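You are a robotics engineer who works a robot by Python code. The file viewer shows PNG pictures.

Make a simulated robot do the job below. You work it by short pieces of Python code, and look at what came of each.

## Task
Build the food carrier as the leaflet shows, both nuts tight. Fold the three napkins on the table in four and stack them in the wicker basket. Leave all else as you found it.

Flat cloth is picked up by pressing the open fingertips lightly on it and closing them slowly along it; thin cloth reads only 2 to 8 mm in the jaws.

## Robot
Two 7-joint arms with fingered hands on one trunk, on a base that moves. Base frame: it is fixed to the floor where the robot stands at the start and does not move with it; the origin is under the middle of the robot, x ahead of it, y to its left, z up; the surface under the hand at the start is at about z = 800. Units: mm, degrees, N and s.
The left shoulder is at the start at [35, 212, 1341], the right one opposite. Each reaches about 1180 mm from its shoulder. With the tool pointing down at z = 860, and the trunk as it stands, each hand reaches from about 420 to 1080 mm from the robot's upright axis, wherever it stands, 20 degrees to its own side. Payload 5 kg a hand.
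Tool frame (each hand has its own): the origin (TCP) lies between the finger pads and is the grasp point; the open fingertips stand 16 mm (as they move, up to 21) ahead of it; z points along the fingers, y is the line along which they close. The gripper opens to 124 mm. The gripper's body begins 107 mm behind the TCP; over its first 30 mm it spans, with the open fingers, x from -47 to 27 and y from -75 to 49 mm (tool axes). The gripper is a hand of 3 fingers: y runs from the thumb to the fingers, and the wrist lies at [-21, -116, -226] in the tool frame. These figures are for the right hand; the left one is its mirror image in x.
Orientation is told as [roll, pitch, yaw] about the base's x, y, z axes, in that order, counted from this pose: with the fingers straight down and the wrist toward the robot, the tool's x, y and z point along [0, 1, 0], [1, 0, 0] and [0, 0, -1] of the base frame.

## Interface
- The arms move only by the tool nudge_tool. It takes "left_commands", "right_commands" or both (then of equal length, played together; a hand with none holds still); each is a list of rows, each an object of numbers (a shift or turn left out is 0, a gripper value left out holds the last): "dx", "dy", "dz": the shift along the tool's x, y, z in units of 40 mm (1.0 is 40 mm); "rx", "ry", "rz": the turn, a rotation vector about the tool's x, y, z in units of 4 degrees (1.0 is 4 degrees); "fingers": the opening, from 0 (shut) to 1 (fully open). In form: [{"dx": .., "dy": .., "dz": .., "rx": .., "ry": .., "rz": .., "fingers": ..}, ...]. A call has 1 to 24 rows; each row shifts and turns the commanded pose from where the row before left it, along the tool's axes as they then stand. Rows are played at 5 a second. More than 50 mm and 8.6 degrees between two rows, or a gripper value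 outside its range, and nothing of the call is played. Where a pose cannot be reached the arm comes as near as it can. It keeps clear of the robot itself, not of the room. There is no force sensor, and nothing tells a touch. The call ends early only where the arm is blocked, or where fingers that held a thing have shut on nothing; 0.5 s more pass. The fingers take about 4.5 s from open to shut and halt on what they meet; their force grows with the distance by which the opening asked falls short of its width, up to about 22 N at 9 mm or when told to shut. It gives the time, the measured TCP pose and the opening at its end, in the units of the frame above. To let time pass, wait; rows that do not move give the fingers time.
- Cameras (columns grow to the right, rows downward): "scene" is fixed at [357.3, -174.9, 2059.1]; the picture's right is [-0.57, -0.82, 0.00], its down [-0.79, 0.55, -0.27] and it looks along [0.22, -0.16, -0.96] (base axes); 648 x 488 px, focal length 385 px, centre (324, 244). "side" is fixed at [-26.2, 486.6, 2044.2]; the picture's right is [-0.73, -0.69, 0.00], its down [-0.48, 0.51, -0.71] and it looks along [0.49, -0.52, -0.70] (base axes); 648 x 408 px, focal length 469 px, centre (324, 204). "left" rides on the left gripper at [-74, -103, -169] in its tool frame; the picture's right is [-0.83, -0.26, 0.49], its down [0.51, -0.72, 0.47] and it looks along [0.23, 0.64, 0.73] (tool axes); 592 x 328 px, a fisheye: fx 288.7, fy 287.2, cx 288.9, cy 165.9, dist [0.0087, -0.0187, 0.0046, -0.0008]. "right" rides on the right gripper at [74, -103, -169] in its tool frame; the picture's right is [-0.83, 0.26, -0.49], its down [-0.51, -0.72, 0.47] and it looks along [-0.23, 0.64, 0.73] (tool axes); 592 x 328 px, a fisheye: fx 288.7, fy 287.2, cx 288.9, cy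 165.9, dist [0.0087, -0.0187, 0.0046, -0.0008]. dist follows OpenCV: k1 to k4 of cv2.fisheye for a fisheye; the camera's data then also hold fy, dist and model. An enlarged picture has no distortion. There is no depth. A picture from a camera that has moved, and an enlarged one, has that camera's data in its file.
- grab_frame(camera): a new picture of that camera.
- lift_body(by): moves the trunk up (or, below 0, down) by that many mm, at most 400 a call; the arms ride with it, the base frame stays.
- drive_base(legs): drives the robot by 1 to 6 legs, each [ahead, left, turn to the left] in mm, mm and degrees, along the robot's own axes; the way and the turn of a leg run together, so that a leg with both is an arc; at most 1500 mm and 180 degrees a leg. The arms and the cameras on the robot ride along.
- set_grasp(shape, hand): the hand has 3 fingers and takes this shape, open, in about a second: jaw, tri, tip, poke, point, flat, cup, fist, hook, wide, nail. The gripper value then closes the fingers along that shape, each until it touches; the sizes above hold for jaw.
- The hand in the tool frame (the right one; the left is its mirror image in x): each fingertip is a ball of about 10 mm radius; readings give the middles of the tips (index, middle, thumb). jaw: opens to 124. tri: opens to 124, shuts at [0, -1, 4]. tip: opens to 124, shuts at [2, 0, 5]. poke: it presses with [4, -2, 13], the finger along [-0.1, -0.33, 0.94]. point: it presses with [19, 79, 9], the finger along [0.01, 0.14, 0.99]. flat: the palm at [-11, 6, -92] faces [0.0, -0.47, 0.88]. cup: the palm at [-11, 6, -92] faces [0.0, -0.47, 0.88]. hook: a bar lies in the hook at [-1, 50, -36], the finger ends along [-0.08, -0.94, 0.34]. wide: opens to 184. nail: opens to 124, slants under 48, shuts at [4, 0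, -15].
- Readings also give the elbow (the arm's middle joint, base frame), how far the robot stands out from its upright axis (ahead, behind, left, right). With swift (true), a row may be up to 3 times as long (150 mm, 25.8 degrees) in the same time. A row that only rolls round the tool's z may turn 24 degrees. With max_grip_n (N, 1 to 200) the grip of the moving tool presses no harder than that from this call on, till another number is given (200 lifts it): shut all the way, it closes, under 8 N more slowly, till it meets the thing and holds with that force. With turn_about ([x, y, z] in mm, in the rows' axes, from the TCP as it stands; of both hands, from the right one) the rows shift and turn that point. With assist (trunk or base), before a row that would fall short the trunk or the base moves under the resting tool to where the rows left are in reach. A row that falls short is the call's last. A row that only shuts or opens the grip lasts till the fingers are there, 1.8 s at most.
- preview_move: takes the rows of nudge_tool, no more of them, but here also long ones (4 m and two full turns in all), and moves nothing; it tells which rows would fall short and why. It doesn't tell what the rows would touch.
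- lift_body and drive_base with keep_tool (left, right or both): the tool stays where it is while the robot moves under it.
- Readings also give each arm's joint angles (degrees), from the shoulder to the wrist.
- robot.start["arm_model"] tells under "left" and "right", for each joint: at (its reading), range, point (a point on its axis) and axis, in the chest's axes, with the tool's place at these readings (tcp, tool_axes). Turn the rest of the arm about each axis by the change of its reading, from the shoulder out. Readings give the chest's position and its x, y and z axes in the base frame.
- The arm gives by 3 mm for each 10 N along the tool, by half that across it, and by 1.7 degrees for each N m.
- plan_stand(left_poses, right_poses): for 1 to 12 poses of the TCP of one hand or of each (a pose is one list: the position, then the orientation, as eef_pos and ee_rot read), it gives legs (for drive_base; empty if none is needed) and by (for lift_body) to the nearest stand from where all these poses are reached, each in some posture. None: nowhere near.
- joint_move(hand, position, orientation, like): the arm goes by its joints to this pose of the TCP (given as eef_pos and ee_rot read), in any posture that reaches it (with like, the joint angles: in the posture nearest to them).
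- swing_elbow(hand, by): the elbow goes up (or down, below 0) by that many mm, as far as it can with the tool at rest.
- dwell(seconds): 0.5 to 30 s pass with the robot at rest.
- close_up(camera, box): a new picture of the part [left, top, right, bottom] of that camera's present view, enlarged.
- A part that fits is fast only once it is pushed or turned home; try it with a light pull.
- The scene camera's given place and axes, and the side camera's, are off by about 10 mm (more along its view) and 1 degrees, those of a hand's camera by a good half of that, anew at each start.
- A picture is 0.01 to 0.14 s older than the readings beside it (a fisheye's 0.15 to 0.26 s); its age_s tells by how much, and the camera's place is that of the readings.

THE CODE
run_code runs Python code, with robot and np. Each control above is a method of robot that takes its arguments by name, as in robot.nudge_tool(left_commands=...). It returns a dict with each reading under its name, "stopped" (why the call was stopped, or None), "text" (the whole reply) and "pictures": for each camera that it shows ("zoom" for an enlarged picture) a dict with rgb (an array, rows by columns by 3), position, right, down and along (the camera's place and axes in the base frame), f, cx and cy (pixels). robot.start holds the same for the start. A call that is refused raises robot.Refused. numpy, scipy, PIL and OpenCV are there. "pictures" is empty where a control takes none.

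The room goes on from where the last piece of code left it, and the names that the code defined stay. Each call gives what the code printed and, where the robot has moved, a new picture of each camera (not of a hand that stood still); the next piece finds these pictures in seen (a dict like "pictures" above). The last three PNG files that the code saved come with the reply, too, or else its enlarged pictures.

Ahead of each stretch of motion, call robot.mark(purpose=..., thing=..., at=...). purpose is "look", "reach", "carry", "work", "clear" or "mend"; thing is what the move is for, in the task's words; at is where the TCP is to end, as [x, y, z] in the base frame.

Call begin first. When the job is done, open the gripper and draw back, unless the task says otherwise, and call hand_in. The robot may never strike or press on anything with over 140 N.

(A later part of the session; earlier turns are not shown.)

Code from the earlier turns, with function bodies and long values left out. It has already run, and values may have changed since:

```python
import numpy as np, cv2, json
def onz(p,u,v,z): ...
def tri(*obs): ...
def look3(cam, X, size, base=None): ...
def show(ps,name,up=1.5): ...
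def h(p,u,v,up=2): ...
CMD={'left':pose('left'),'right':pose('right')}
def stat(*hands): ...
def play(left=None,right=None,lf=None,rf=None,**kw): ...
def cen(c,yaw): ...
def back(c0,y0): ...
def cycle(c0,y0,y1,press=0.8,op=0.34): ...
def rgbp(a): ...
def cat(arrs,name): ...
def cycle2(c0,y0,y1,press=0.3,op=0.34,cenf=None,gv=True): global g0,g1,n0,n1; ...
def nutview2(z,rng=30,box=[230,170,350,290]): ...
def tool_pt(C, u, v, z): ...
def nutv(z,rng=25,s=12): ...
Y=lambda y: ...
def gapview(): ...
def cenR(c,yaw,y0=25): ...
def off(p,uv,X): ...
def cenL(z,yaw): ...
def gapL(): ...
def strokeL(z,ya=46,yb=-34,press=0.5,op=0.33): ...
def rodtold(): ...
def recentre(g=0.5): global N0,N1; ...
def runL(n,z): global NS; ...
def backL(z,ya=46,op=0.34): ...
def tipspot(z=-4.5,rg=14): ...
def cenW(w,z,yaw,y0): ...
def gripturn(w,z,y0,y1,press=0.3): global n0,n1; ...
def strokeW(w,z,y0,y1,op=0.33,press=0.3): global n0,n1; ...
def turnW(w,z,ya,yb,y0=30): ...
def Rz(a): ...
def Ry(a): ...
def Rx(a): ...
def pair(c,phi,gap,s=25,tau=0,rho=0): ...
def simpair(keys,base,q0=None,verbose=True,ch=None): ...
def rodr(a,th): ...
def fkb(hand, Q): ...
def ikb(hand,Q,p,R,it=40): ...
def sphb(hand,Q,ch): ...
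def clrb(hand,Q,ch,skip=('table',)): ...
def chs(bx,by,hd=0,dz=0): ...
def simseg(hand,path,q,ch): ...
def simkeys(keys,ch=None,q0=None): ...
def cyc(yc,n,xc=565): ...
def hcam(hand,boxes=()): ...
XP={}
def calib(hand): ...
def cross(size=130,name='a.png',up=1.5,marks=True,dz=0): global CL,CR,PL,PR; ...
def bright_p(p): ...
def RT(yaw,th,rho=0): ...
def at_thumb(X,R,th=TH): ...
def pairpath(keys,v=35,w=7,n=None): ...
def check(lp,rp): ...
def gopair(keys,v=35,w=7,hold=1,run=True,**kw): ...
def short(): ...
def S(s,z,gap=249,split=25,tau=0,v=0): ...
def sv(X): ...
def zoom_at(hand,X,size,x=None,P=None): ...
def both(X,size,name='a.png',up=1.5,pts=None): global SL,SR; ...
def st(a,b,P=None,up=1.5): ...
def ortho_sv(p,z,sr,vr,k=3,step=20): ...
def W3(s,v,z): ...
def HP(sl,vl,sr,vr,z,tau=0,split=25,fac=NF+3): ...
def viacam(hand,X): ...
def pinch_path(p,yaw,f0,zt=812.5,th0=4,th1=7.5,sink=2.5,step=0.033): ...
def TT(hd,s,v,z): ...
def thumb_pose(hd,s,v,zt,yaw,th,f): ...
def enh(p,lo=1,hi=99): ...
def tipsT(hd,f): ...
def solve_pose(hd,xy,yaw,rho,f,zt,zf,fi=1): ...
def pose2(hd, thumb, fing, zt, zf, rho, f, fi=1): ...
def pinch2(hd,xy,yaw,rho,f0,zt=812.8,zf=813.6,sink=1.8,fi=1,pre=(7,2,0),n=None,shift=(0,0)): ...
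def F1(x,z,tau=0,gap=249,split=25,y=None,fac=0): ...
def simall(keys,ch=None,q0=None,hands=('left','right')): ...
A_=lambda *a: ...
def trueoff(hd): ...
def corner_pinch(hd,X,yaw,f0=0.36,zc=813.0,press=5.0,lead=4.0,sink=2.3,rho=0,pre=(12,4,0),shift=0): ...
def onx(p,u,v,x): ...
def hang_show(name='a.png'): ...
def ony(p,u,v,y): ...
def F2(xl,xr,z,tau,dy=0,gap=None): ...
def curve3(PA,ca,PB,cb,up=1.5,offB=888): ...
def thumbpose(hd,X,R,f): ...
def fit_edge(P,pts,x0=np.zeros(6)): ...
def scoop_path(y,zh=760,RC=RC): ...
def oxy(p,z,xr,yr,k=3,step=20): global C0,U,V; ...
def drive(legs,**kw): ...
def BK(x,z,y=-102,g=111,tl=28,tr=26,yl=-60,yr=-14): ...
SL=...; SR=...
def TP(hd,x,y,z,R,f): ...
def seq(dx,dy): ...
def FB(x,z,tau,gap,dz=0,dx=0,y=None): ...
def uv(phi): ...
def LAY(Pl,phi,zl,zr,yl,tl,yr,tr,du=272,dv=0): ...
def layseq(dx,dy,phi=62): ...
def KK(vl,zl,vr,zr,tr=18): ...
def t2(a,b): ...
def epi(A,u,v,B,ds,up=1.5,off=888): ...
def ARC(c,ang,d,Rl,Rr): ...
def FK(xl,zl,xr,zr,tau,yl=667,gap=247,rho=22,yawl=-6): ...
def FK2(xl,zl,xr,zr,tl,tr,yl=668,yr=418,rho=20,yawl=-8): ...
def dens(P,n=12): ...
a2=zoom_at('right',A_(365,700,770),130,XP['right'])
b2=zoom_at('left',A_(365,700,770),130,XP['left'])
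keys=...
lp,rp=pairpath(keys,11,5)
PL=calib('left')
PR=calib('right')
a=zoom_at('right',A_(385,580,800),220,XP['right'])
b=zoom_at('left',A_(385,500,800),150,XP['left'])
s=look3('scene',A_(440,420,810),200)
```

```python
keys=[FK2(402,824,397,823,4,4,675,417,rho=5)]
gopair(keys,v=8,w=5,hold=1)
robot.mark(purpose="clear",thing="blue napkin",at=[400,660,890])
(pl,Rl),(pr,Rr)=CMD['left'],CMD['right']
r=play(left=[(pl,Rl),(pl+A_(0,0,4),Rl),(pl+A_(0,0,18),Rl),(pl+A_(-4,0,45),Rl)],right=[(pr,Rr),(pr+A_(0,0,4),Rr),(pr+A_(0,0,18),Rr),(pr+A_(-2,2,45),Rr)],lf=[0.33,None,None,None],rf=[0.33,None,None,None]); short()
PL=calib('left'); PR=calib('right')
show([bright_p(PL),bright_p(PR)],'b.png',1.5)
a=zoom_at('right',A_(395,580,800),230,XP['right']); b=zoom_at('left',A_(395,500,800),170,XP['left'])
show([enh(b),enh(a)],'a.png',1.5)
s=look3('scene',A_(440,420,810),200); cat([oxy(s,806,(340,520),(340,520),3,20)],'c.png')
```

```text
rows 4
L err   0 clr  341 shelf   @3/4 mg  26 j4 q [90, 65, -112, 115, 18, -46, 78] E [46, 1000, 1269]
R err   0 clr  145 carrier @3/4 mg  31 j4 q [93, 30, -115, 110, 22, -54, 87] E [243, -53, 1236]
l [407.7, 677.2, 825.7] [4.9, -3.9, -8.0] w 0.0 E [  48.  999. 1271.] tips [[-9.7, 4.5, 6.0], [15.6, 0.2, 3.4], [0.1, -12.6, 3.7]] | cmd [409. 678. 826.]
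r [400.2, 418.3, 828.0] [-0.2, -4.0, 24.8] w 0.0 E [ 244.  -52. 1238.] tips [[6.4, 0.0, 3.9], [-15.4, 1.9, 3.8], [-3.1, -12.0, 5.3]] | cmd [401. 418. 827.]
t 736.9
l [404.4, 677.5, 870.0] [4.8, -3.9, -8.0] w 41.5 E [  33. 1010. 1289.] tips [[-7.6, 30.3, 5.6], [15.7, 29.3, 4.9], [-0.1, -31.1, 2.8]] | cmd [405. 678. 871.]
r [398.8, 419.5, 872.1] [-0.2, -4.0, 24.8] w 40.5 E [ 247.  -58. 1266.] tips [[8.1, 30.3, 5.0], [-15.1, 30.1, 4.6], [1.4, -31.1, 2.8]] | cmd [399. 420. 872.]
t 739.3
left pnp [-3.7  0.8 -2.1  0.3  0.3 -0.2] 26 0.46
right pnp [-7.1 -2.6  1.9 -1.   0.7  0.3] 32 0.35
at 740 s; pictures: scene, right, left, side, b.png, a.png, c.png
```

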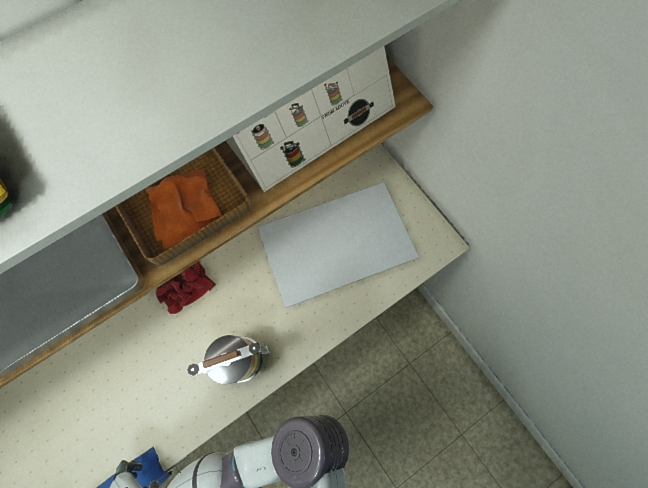

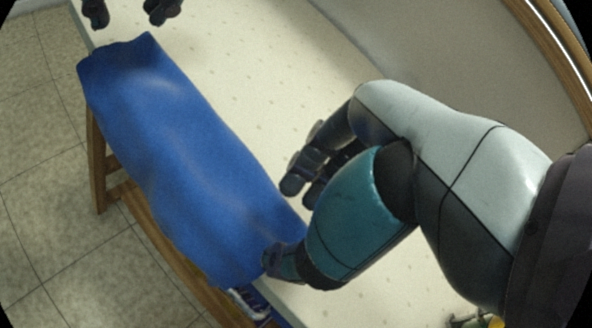

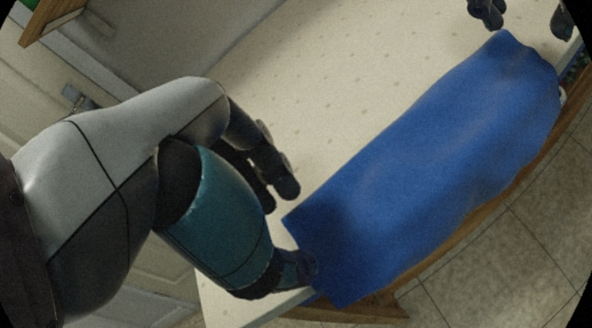

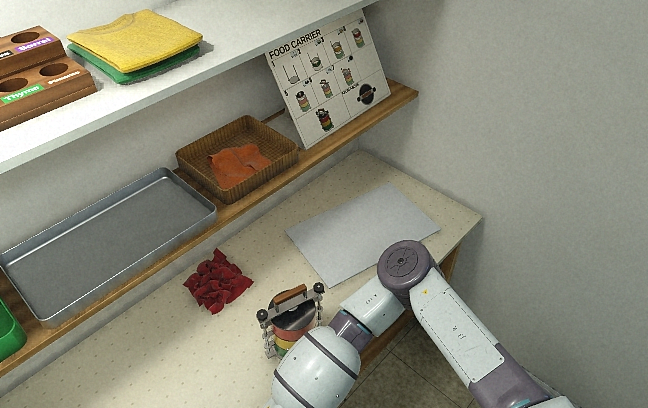

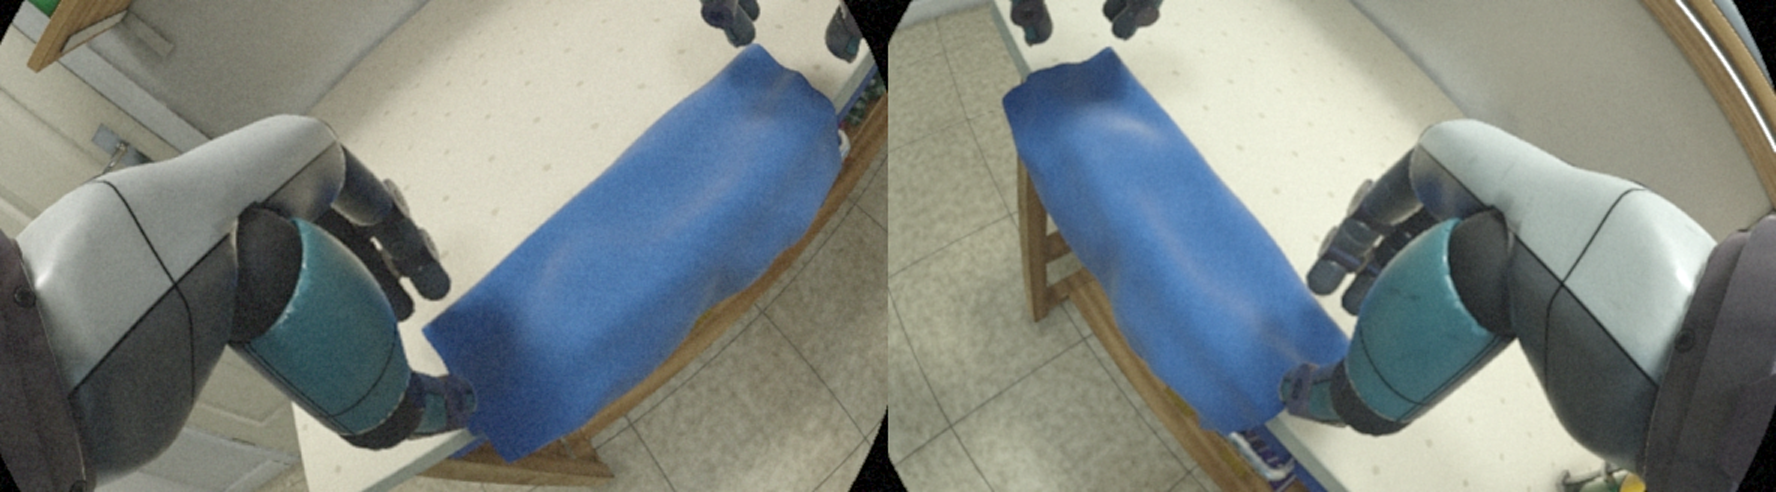

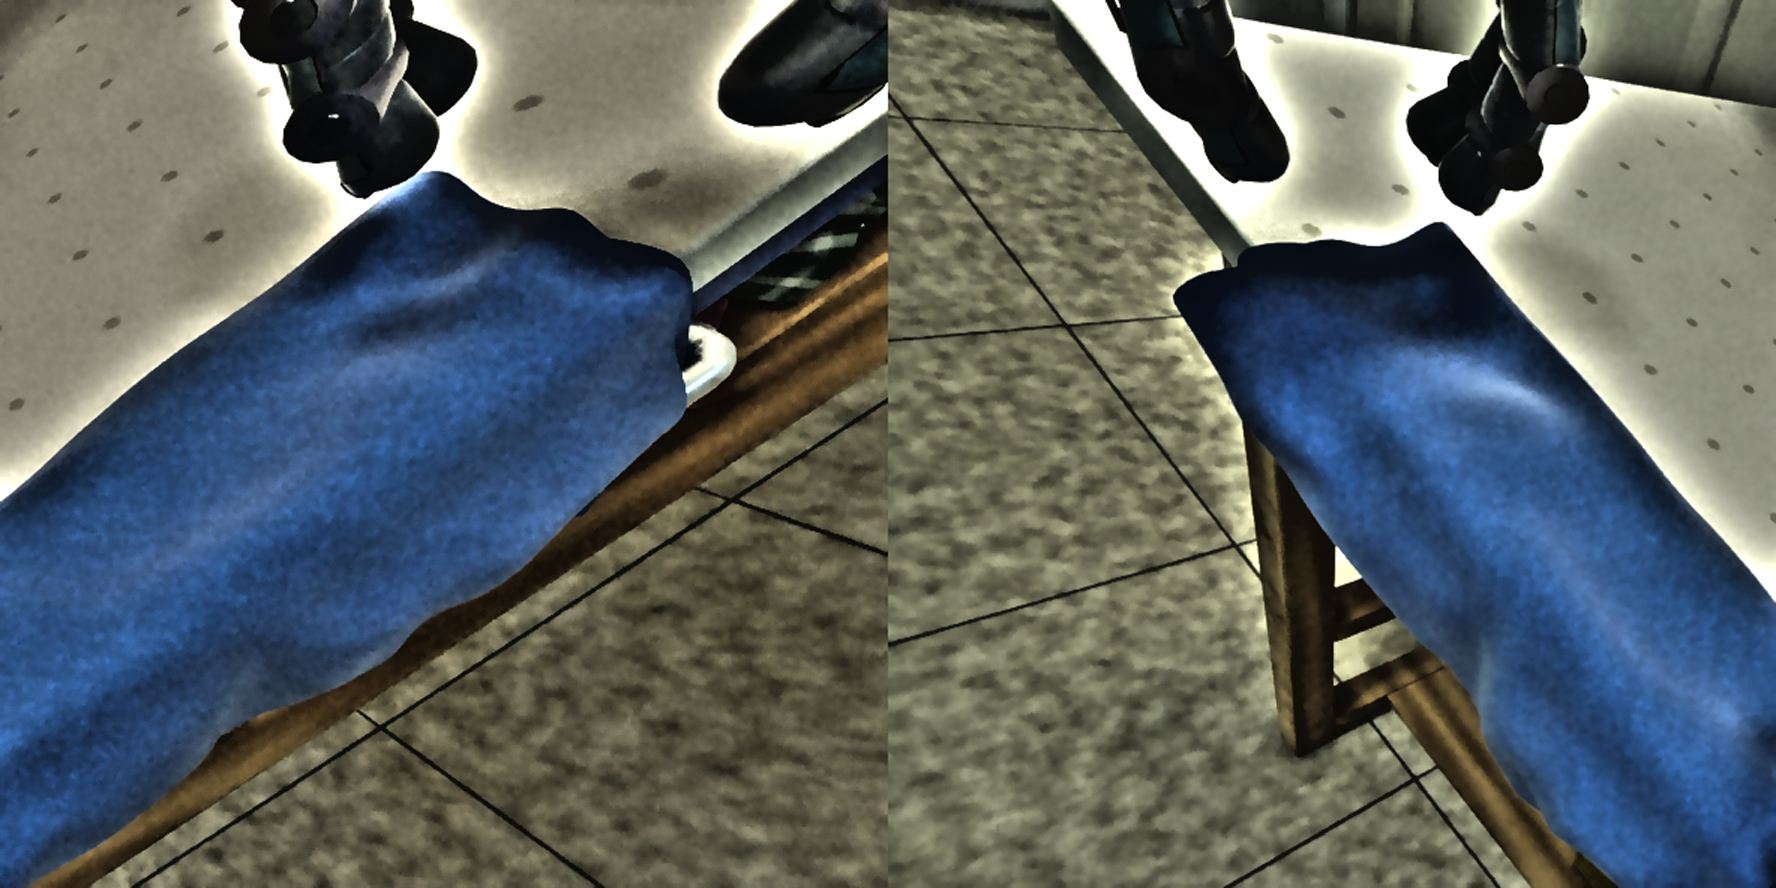

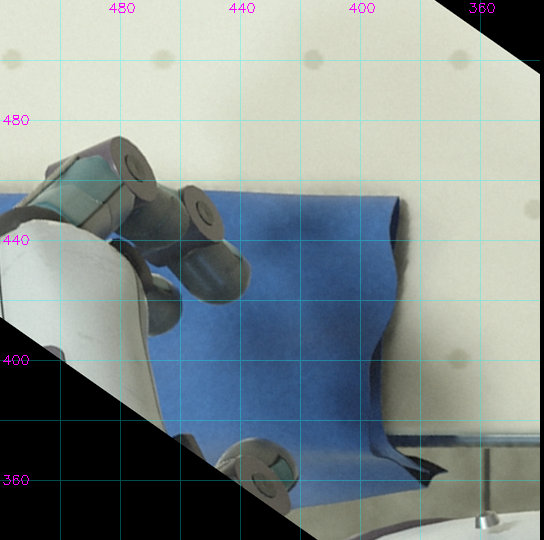

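```python
import inspect
names=['pose','A_','RT','pair','F1','F2','FB','FK','FK2','LAY','ARC','BK','spline','pairpath','gopair','play','check','drive','simall','thumbpose','TP','corner_pinch','scoop_path','tipsT','tipsW','short','stat','calib','t2','trueoff','zoom_at','both','st','cross','look3','oxy','enh','onz','onx','ony','tri','h','epi','mark_img','bright_p','show','cat']
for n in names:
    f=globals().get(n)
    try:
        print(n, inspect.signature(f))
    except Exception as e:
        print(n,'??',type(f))
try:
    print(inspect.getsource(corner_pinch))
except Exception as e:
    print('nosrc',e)
stat()
```

```text
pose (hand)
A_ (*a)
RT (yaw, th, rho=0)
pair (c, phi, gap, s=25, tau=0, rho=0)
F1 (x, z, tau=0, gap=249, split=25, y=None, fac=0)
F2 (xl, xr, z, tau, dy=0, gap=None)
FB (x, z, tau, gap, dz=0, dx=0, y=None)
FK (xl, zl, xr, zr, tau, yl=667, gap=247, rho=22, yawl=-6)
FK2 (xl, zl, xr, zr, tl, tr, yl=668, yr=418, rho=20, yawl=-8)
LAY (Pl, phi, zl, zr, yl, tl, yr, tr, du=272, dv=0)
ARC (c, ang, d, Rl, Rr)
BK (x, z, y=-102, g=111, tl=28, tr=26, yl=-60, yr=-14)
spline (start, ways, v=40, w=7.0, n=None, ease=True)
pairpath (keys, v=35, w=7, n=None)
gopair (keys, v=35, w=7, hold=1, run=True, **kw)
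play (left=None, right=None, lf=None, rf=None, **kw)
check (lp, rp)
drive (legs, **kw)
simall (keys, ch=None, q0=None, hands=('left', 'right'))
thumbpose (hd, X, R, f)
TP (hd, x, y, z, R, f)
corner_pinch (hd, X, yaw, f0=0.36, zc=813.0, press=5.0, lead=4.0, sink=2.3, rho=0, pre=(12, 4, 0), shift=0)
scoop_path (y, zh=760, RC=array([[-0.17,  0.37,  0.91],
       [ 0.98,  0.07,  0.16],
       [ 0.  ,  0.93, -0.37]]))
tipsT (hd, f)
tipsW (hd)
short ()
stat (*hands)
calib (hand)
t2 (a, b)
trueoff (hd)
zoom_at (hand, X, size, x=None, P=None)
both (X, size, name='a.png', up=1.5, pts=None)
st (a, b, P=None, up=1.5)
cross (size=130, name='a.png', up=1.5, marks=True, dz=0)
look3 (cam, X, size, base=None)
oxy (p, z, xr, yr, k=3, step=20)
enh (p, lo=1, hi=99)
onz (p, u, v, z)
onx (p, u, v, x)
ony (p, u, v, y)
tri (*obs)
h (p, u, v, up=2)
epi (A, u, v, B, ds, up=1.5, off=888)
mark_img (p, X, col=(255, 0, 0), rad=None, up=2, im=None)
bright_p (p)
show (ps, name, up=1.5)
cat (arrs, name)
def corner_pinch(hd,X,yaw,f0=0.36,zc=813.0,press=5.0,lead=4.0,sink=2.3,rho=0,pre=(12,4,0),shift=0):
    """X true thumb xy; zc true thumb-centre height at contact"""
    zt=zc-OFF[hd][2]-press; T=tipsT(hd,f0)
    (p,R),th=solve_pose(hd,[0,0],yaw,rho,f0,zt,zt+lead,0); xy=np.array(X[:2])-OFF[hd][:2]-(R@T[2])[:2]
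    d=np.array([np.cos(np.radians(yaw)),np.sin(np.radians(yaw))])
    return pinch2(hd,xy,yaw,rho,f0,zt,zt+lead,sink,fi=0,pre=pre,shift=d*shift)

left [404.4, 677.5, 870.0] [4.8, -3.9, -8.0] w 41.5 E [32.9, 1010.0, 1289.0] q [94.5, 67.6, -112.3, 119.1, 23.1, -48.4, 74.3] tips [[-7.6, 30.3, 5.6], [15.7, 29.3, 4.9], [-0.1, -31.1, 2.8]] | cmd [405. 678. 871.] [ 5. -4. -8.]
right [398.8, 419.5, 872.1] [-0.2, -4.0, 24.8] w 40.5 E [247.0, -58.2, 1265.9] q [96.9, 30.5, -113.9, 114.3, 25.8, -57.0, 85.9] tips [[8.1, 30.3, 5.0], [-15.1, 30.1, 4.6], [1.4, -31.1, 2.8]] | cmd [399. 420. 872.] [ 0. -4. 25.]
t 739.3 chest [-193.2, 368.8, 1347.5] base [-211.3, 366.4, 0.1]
at 740 s; pictures: none, as the robot has not moved
```

```python
PL=calib('left'); PR=calib('right')
show([PL,PR],'a.png',1.5)
ps=robot.grab_frame(camera='scene')['pictures']['scene']; pd=robot.grab_frame(camera='side')['pictures']['side']
show([ps,pd],'b.png',1.3)
print(trueoff('left'),trueoff('right'))
```

```text
left pnp [-3.8  1.5 -2.5  0.3  0.2 -0.2] 28 0.43
right pnp [-7.6 -2.8  1.2 -0.9  0.6  0.4] 32 0.4
[-8.95 -1.45 -2.43] [-5.73 -1.84 -5.57]
at 740 s; pictures: a.png, b.png
```

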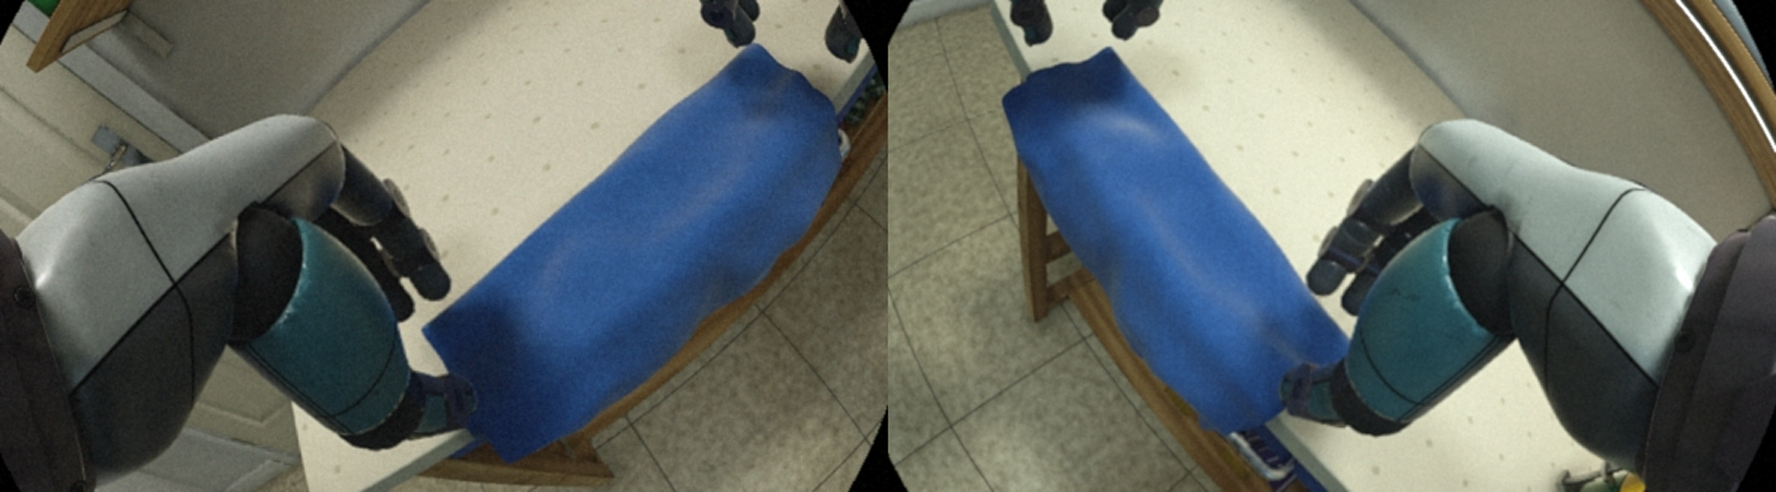

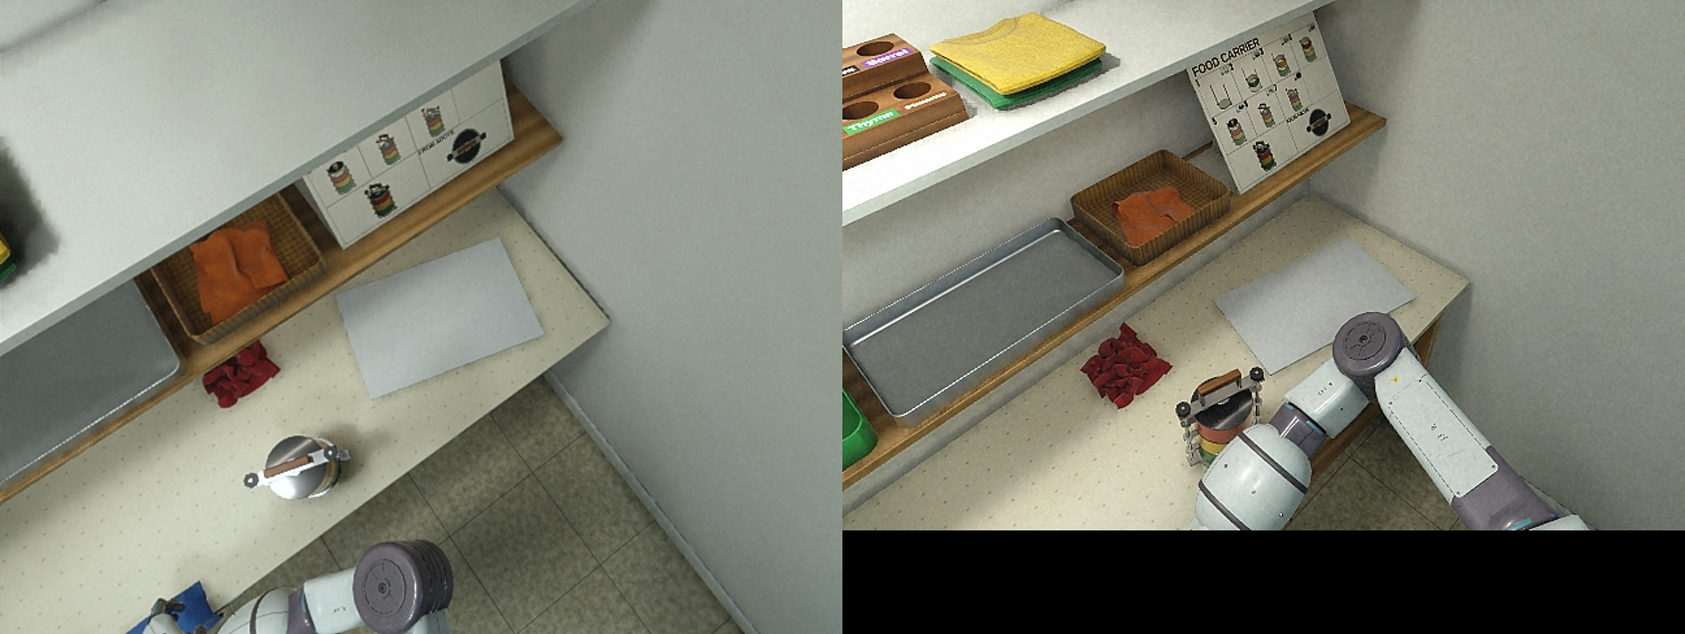

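```python
both((372,680,760),200,'a.png')
S1=(SL,SR)
both((372,410,760),200,'b.png')
S2=(SL,SR)
both((372,545,760),260,'c.png')
S3=(SL,SR)
print(PL['position'],PR['position'])
```

```text
[ 274.41  608.85 1022.25] [ 255.52  435.81 1034.68]
at 740 s; pictures: a.png, b.png, c.png
```

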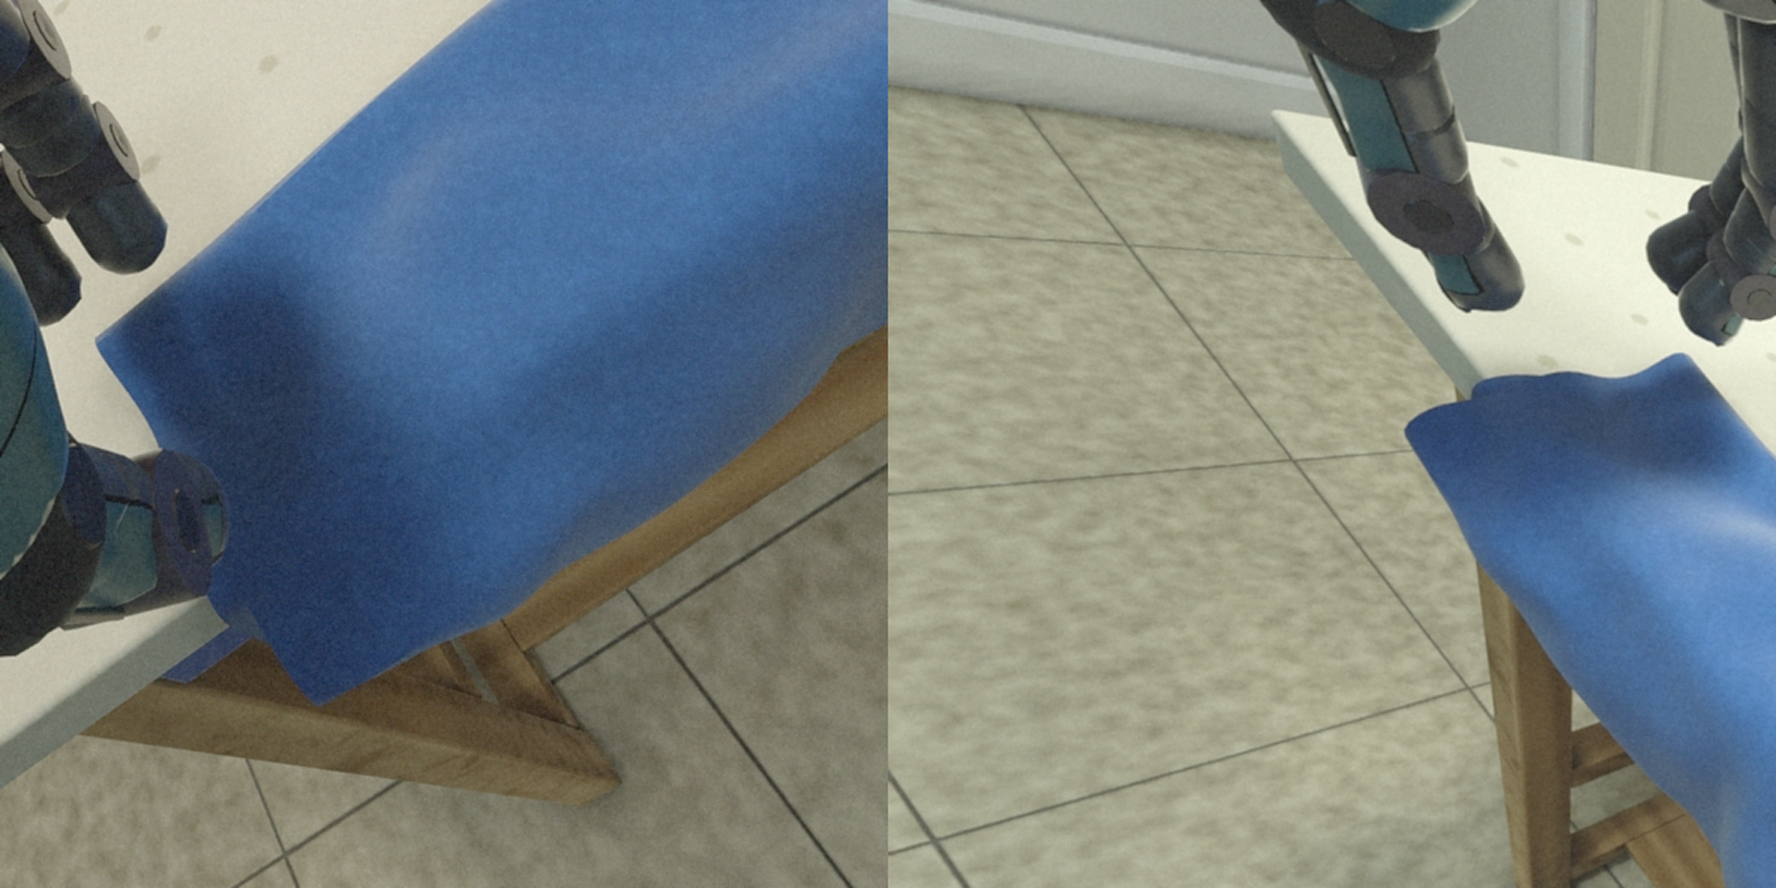

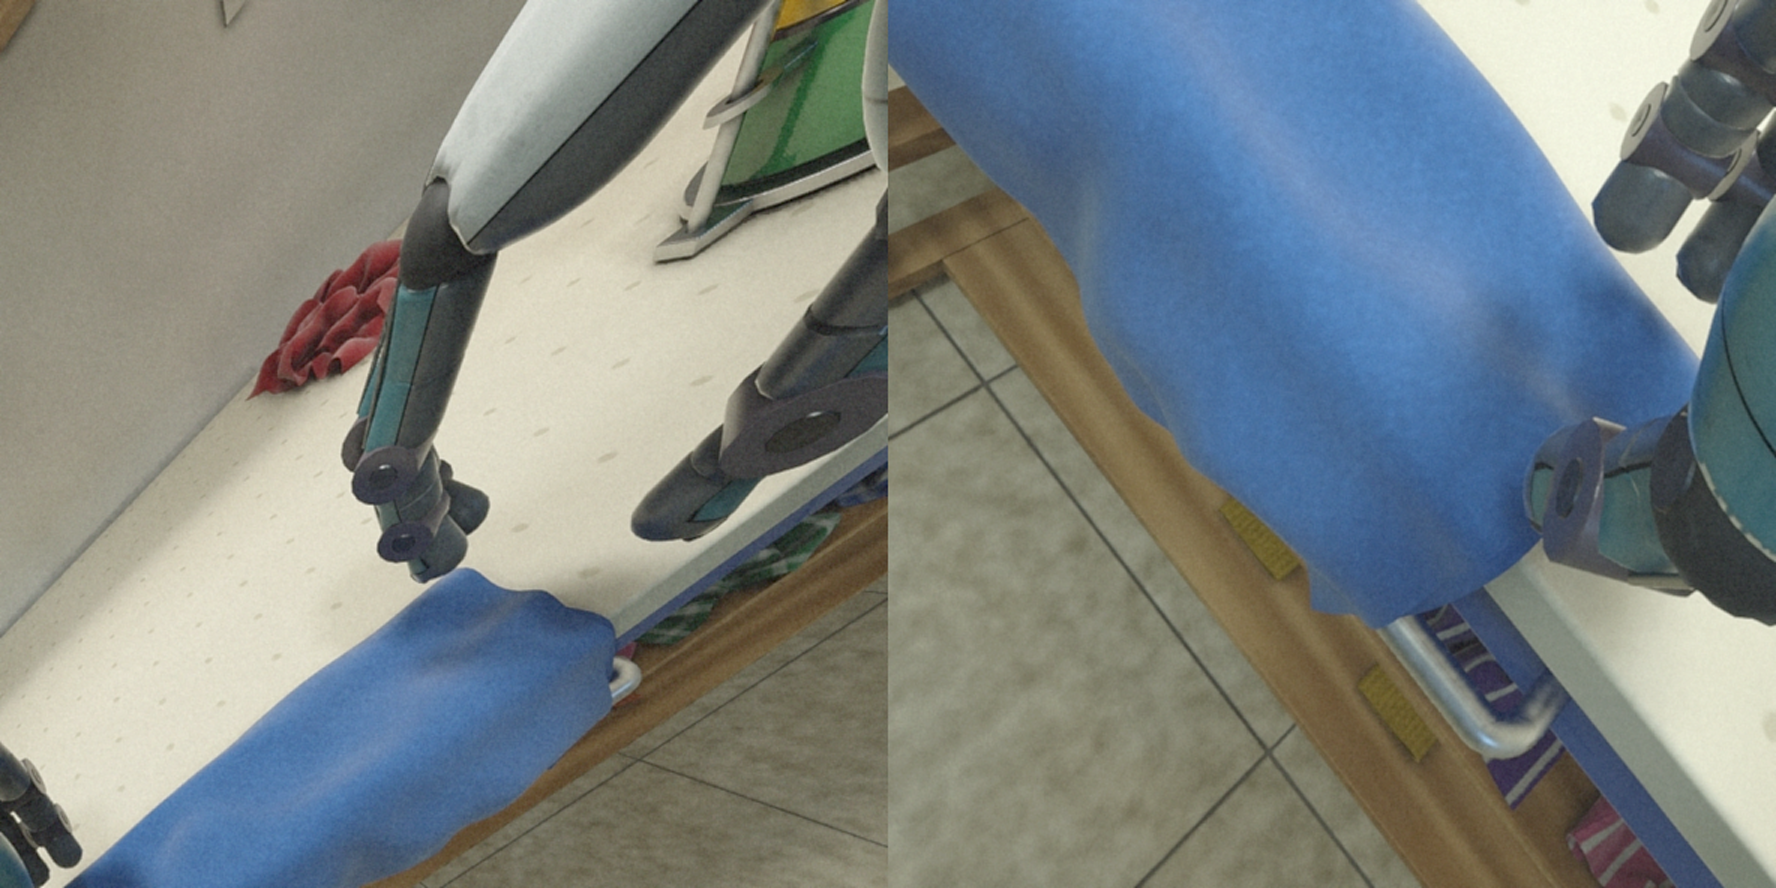

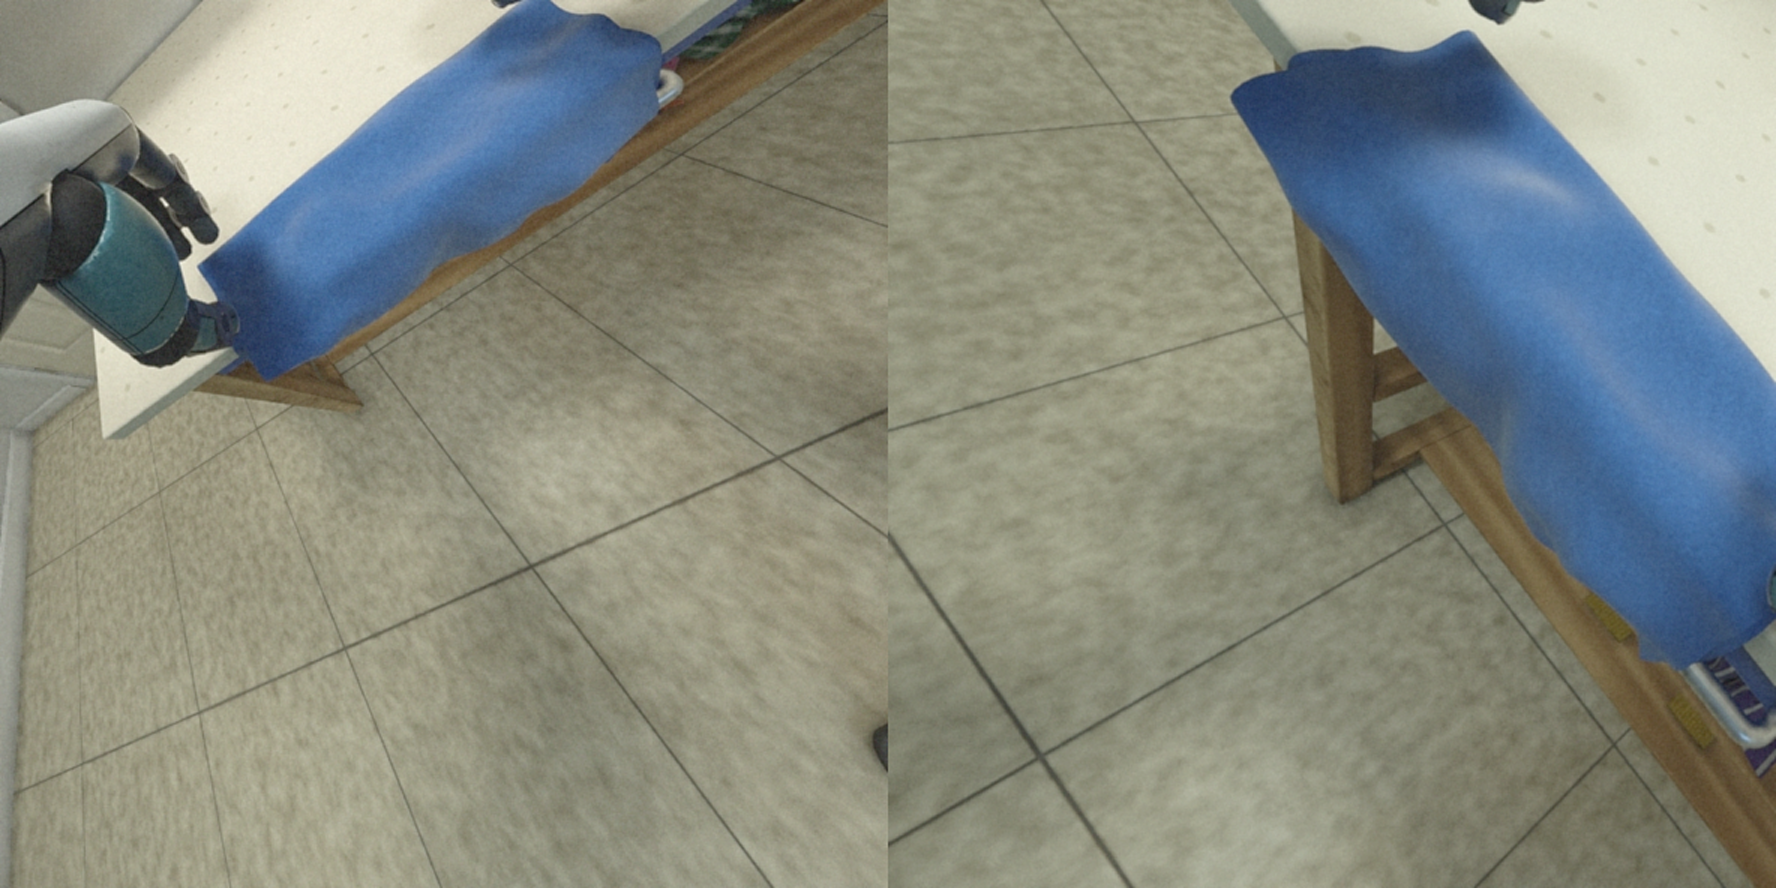

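```python
a=st((320,705),(1406,430),S1)
b=st((97,342),(1680,354),S1)
c=st((610,708),(1312,610),S2)
d=st((437,268),(1365,300),S3)
print(onz(S2[0],465/1.5,568/1.5,805))
cat([oxy(PL,803,(330,520),(360,730),k=2),oxy(PR,803,(330,520),(360,730),k=2)],'a.png')
```

```text
[346.9 699.2 788.3] sv [-176.8   87.5  788.3] [0.8, 0.8]
[445.  702.4 815. ] sv [-82.8 116.  815. ] [0.5, 0.5]
[347.4 415.8 773.1] sv [-102.9 -186.2  773.1] [4.7, 4.7]
[331.7 571.4 821.3] sv [-158.4  -40.   821.3] [3.3, 3.3]
[449.01 381.27 805.  ]
at 740 s; pictures: a.png
```

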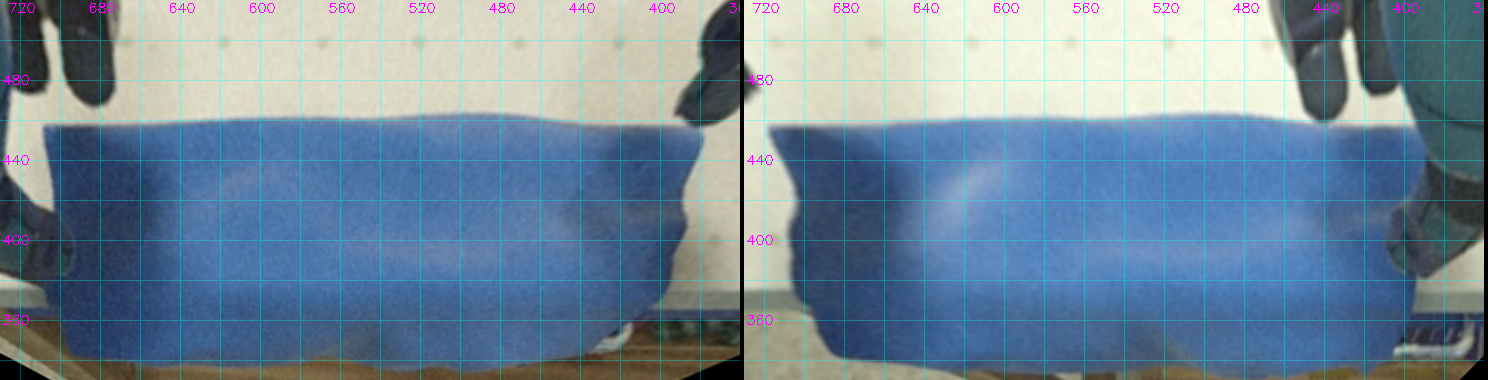

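```python
A1=zoom_at('left',(368,700,775),110,XP['left']); A2=zoom_at('right',(368,400,765),130,XP['right'])
show([enh(A1),enh(A2)],'a.png',1.5)
B1=zoom_at('right',(360,690,775),170,XP['right']); B2=zoom_at('left',(360,410,765),170,XP['left'])
show([enh(B1),enh(B2)],'b.png',1.5)
```

```text
at 740 s; pictures: a.png, b.png
```

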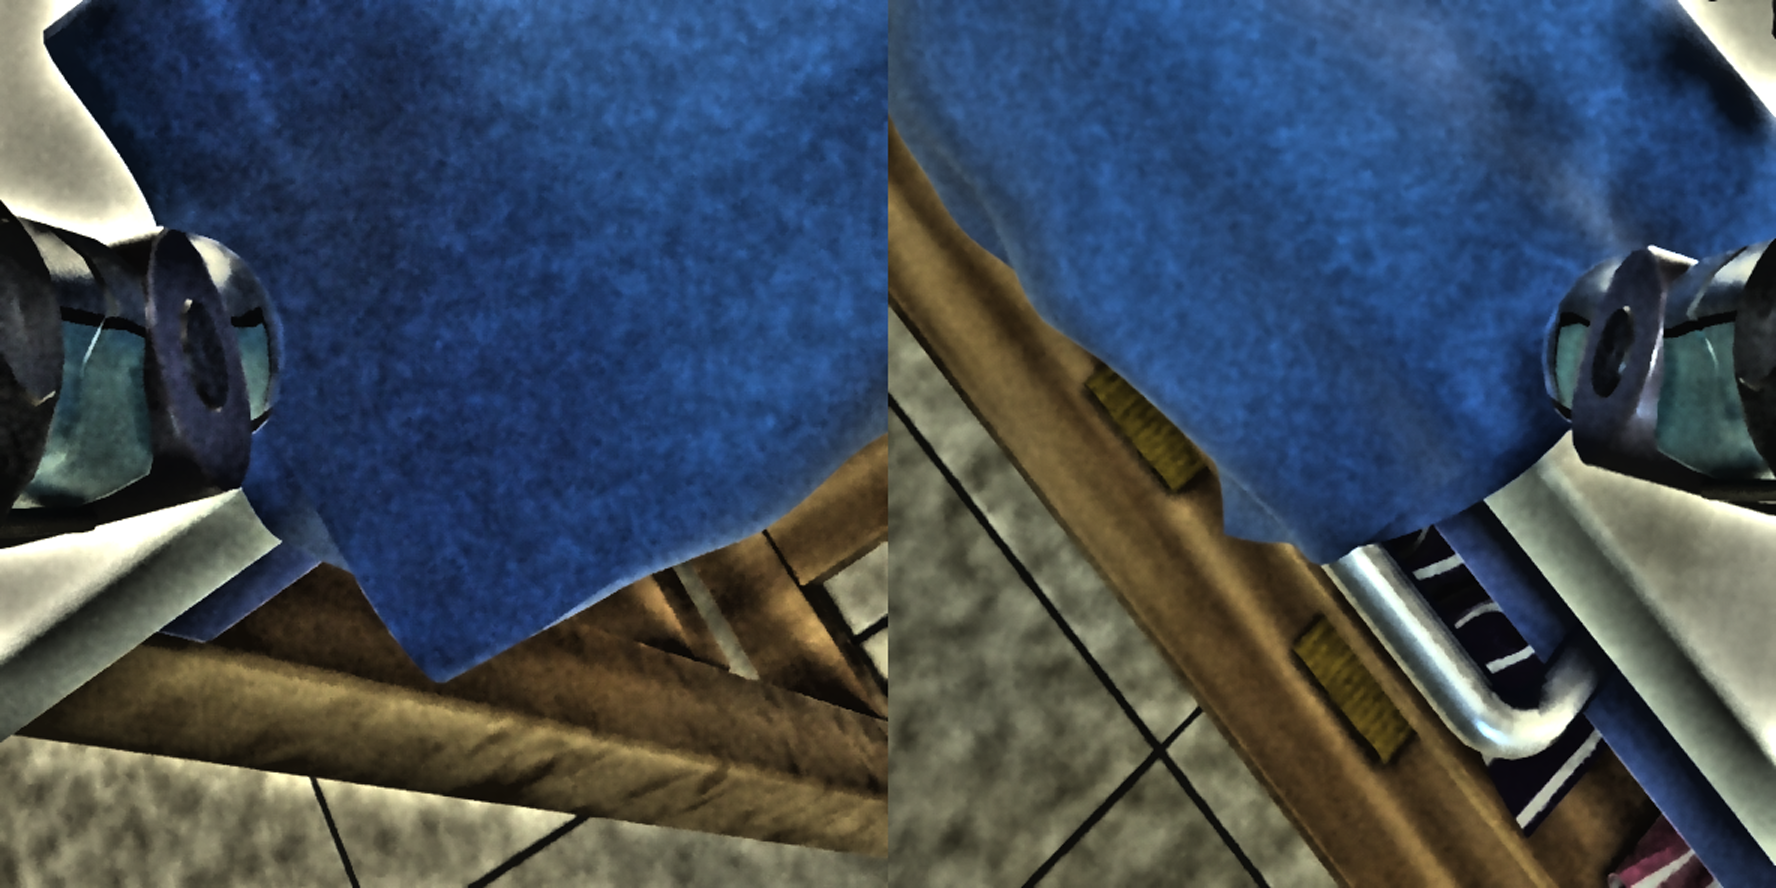

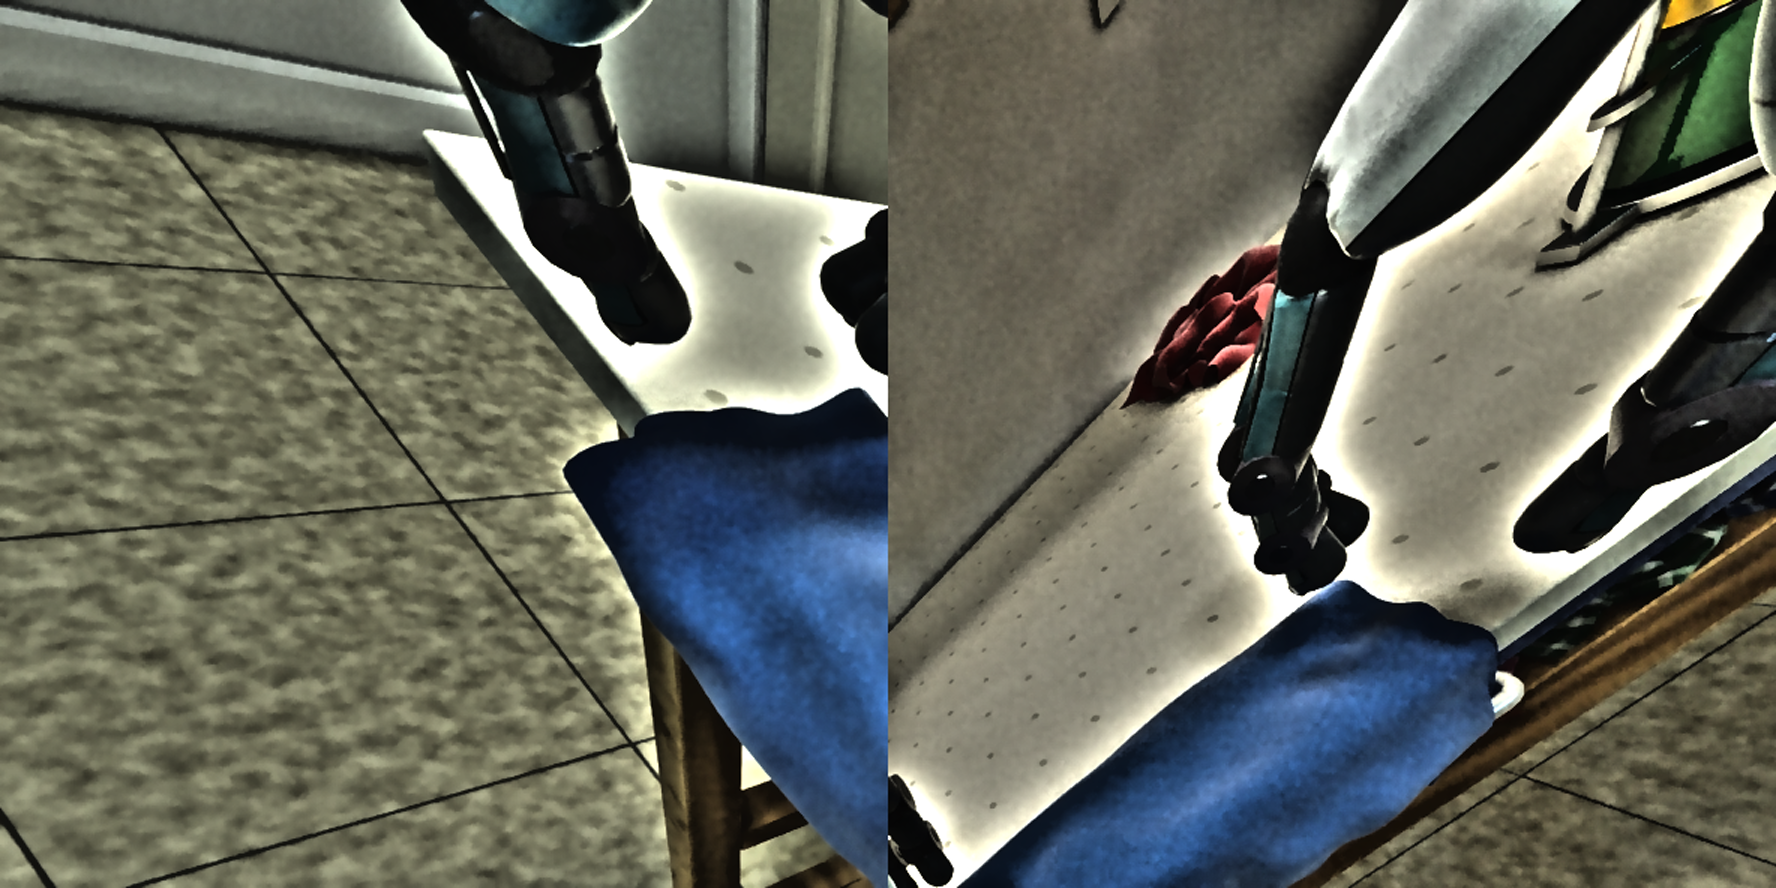

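```python
import linecache
ks=[k for k in linecache.cache if not k.startswith('/')]
print(len(ks),ks[:3],ks[-3:])
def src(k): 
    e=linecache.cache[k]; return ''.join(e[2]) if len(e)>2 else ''
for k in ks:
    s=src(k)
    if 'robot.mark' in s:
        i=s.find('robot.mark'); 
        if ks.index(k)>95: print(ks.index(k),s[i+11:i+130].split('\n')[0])
```

```text
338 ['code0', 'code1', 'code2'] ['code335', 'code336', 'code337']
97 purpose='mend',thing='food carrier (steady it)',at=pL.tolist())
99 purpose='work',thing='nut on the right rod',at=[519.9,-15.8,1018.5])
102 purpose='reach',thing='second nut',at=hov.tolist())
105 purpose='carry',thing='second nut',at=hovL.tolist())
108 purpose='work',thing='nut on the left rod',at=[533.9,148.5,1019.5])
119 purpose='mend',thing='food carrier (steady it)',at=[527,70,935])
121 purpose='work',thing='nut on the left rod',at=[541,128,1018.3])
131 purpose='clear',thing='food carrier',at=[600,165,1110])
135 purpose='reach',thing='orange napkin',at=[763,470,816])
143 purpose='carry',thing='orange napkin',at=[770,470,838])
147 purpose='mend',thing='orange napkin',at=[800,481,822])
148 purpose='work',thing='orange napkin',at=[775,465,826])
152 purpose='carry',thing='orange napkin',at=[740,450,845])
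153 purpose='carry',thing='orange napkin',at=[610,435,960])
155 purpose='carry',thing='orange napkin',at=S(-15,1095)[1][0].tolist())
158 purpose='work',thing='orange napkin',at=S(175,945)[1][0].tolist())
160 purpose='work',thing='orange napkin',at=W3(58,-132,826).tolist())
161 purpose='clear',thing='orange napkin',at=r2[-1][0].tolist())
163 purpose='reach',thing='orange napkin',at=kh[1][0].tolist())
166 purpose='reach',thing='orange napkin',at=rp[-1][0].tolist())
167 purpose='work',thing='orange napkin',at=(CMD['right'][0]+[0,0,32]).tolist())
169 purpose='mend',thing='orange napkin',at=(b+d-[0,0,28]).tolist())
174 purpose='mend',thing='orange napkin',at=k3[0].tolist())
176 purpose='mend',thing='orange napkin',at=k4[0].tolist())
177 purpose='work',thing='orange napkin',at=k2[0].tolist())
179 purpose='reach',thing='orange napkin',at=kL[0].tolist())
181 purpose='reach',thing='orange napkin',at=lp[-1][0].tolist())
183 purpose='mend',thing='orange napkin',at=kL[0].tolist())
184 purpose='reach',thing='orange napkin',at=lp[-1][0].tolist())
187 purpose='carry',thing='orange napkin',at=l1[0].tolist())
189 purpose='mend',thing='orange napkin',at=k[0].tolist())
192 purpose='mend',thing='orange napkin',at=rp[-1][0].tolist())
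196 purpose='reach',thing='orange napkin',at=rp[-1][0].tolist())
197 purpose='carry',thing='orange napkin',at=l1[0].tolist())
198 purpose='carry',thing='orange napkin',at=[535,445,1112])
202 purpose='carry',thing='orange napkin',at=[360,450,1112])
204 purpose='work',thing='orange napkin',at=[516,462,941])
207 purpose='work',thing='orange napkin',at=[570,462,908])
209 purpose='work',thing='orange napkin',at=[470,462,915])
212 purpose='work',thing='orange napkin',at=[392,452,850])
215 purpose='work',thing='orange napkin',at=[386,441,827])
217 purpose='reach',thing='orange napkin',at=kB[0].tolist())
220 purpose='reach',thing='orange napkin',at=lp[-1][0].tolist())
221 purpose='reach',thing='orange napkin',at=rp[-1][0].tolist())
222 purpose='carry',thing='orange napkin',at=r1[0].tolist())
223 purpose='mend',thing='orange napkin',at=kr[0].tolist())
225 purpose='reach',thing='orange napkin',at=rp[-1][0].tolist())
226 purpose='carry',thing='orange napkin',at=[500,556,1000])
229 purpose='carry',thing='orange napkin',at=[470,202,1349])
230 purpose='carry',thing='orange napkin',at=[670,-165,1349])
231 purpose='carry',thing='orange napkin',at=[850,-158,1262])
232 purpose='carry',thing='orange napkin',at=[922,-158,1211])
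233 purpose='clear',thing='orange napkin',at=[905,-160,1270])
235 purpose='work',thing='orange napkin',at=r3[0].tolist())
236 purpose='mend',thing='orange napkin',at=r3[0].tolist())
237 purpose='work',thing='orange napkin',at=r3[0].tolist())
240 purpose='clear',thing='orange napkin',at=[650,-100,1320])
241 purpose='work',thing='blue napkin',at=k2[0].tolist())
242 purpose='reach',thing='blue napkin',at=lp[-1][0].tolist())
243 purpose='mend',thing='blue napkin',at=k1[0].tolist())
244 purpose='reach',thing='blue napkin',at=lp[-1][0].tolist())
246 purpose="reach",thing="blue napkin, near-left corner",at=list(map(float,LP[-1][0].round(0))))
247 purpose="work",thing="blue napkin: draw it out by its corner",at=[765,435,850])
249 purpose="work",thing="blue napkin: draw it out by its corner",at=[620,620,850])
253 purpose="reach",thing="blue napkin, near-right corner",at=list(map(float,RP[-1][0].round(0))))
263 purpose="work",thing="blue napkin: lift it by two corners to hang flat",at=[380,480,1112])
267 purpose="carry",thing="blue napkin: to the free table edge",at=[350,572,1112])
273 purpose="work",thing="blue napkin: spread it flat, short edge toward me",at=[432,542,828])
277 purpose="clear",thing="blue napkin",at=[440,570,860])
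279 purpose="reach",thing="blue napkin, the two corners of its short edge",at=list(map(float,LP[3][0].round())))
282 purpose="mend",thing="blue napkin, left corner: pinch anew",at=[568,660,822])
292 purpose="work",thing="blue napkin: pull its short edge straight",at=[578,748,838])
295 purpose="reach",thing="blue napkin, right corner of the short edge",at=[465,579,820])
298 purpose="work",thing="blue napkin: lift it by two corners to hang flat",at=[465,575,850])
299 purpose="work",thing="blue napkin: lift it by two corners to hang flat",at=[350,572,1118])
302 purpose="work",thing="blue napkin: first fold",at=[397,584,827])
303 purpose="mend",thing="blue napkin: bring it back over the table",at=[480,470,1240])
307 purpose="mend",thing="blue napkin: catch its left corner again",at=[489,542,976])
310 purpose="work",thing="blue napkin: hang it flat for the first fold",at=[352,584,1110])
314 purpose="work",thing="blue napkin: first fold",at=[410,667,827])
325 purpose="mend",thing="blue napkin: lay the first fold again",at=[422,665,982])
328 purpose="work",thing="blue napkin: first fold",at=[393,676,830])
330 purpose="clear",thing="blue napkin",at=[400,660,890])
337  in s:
at 740 s; pictures: none, as the robot has not moved
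```

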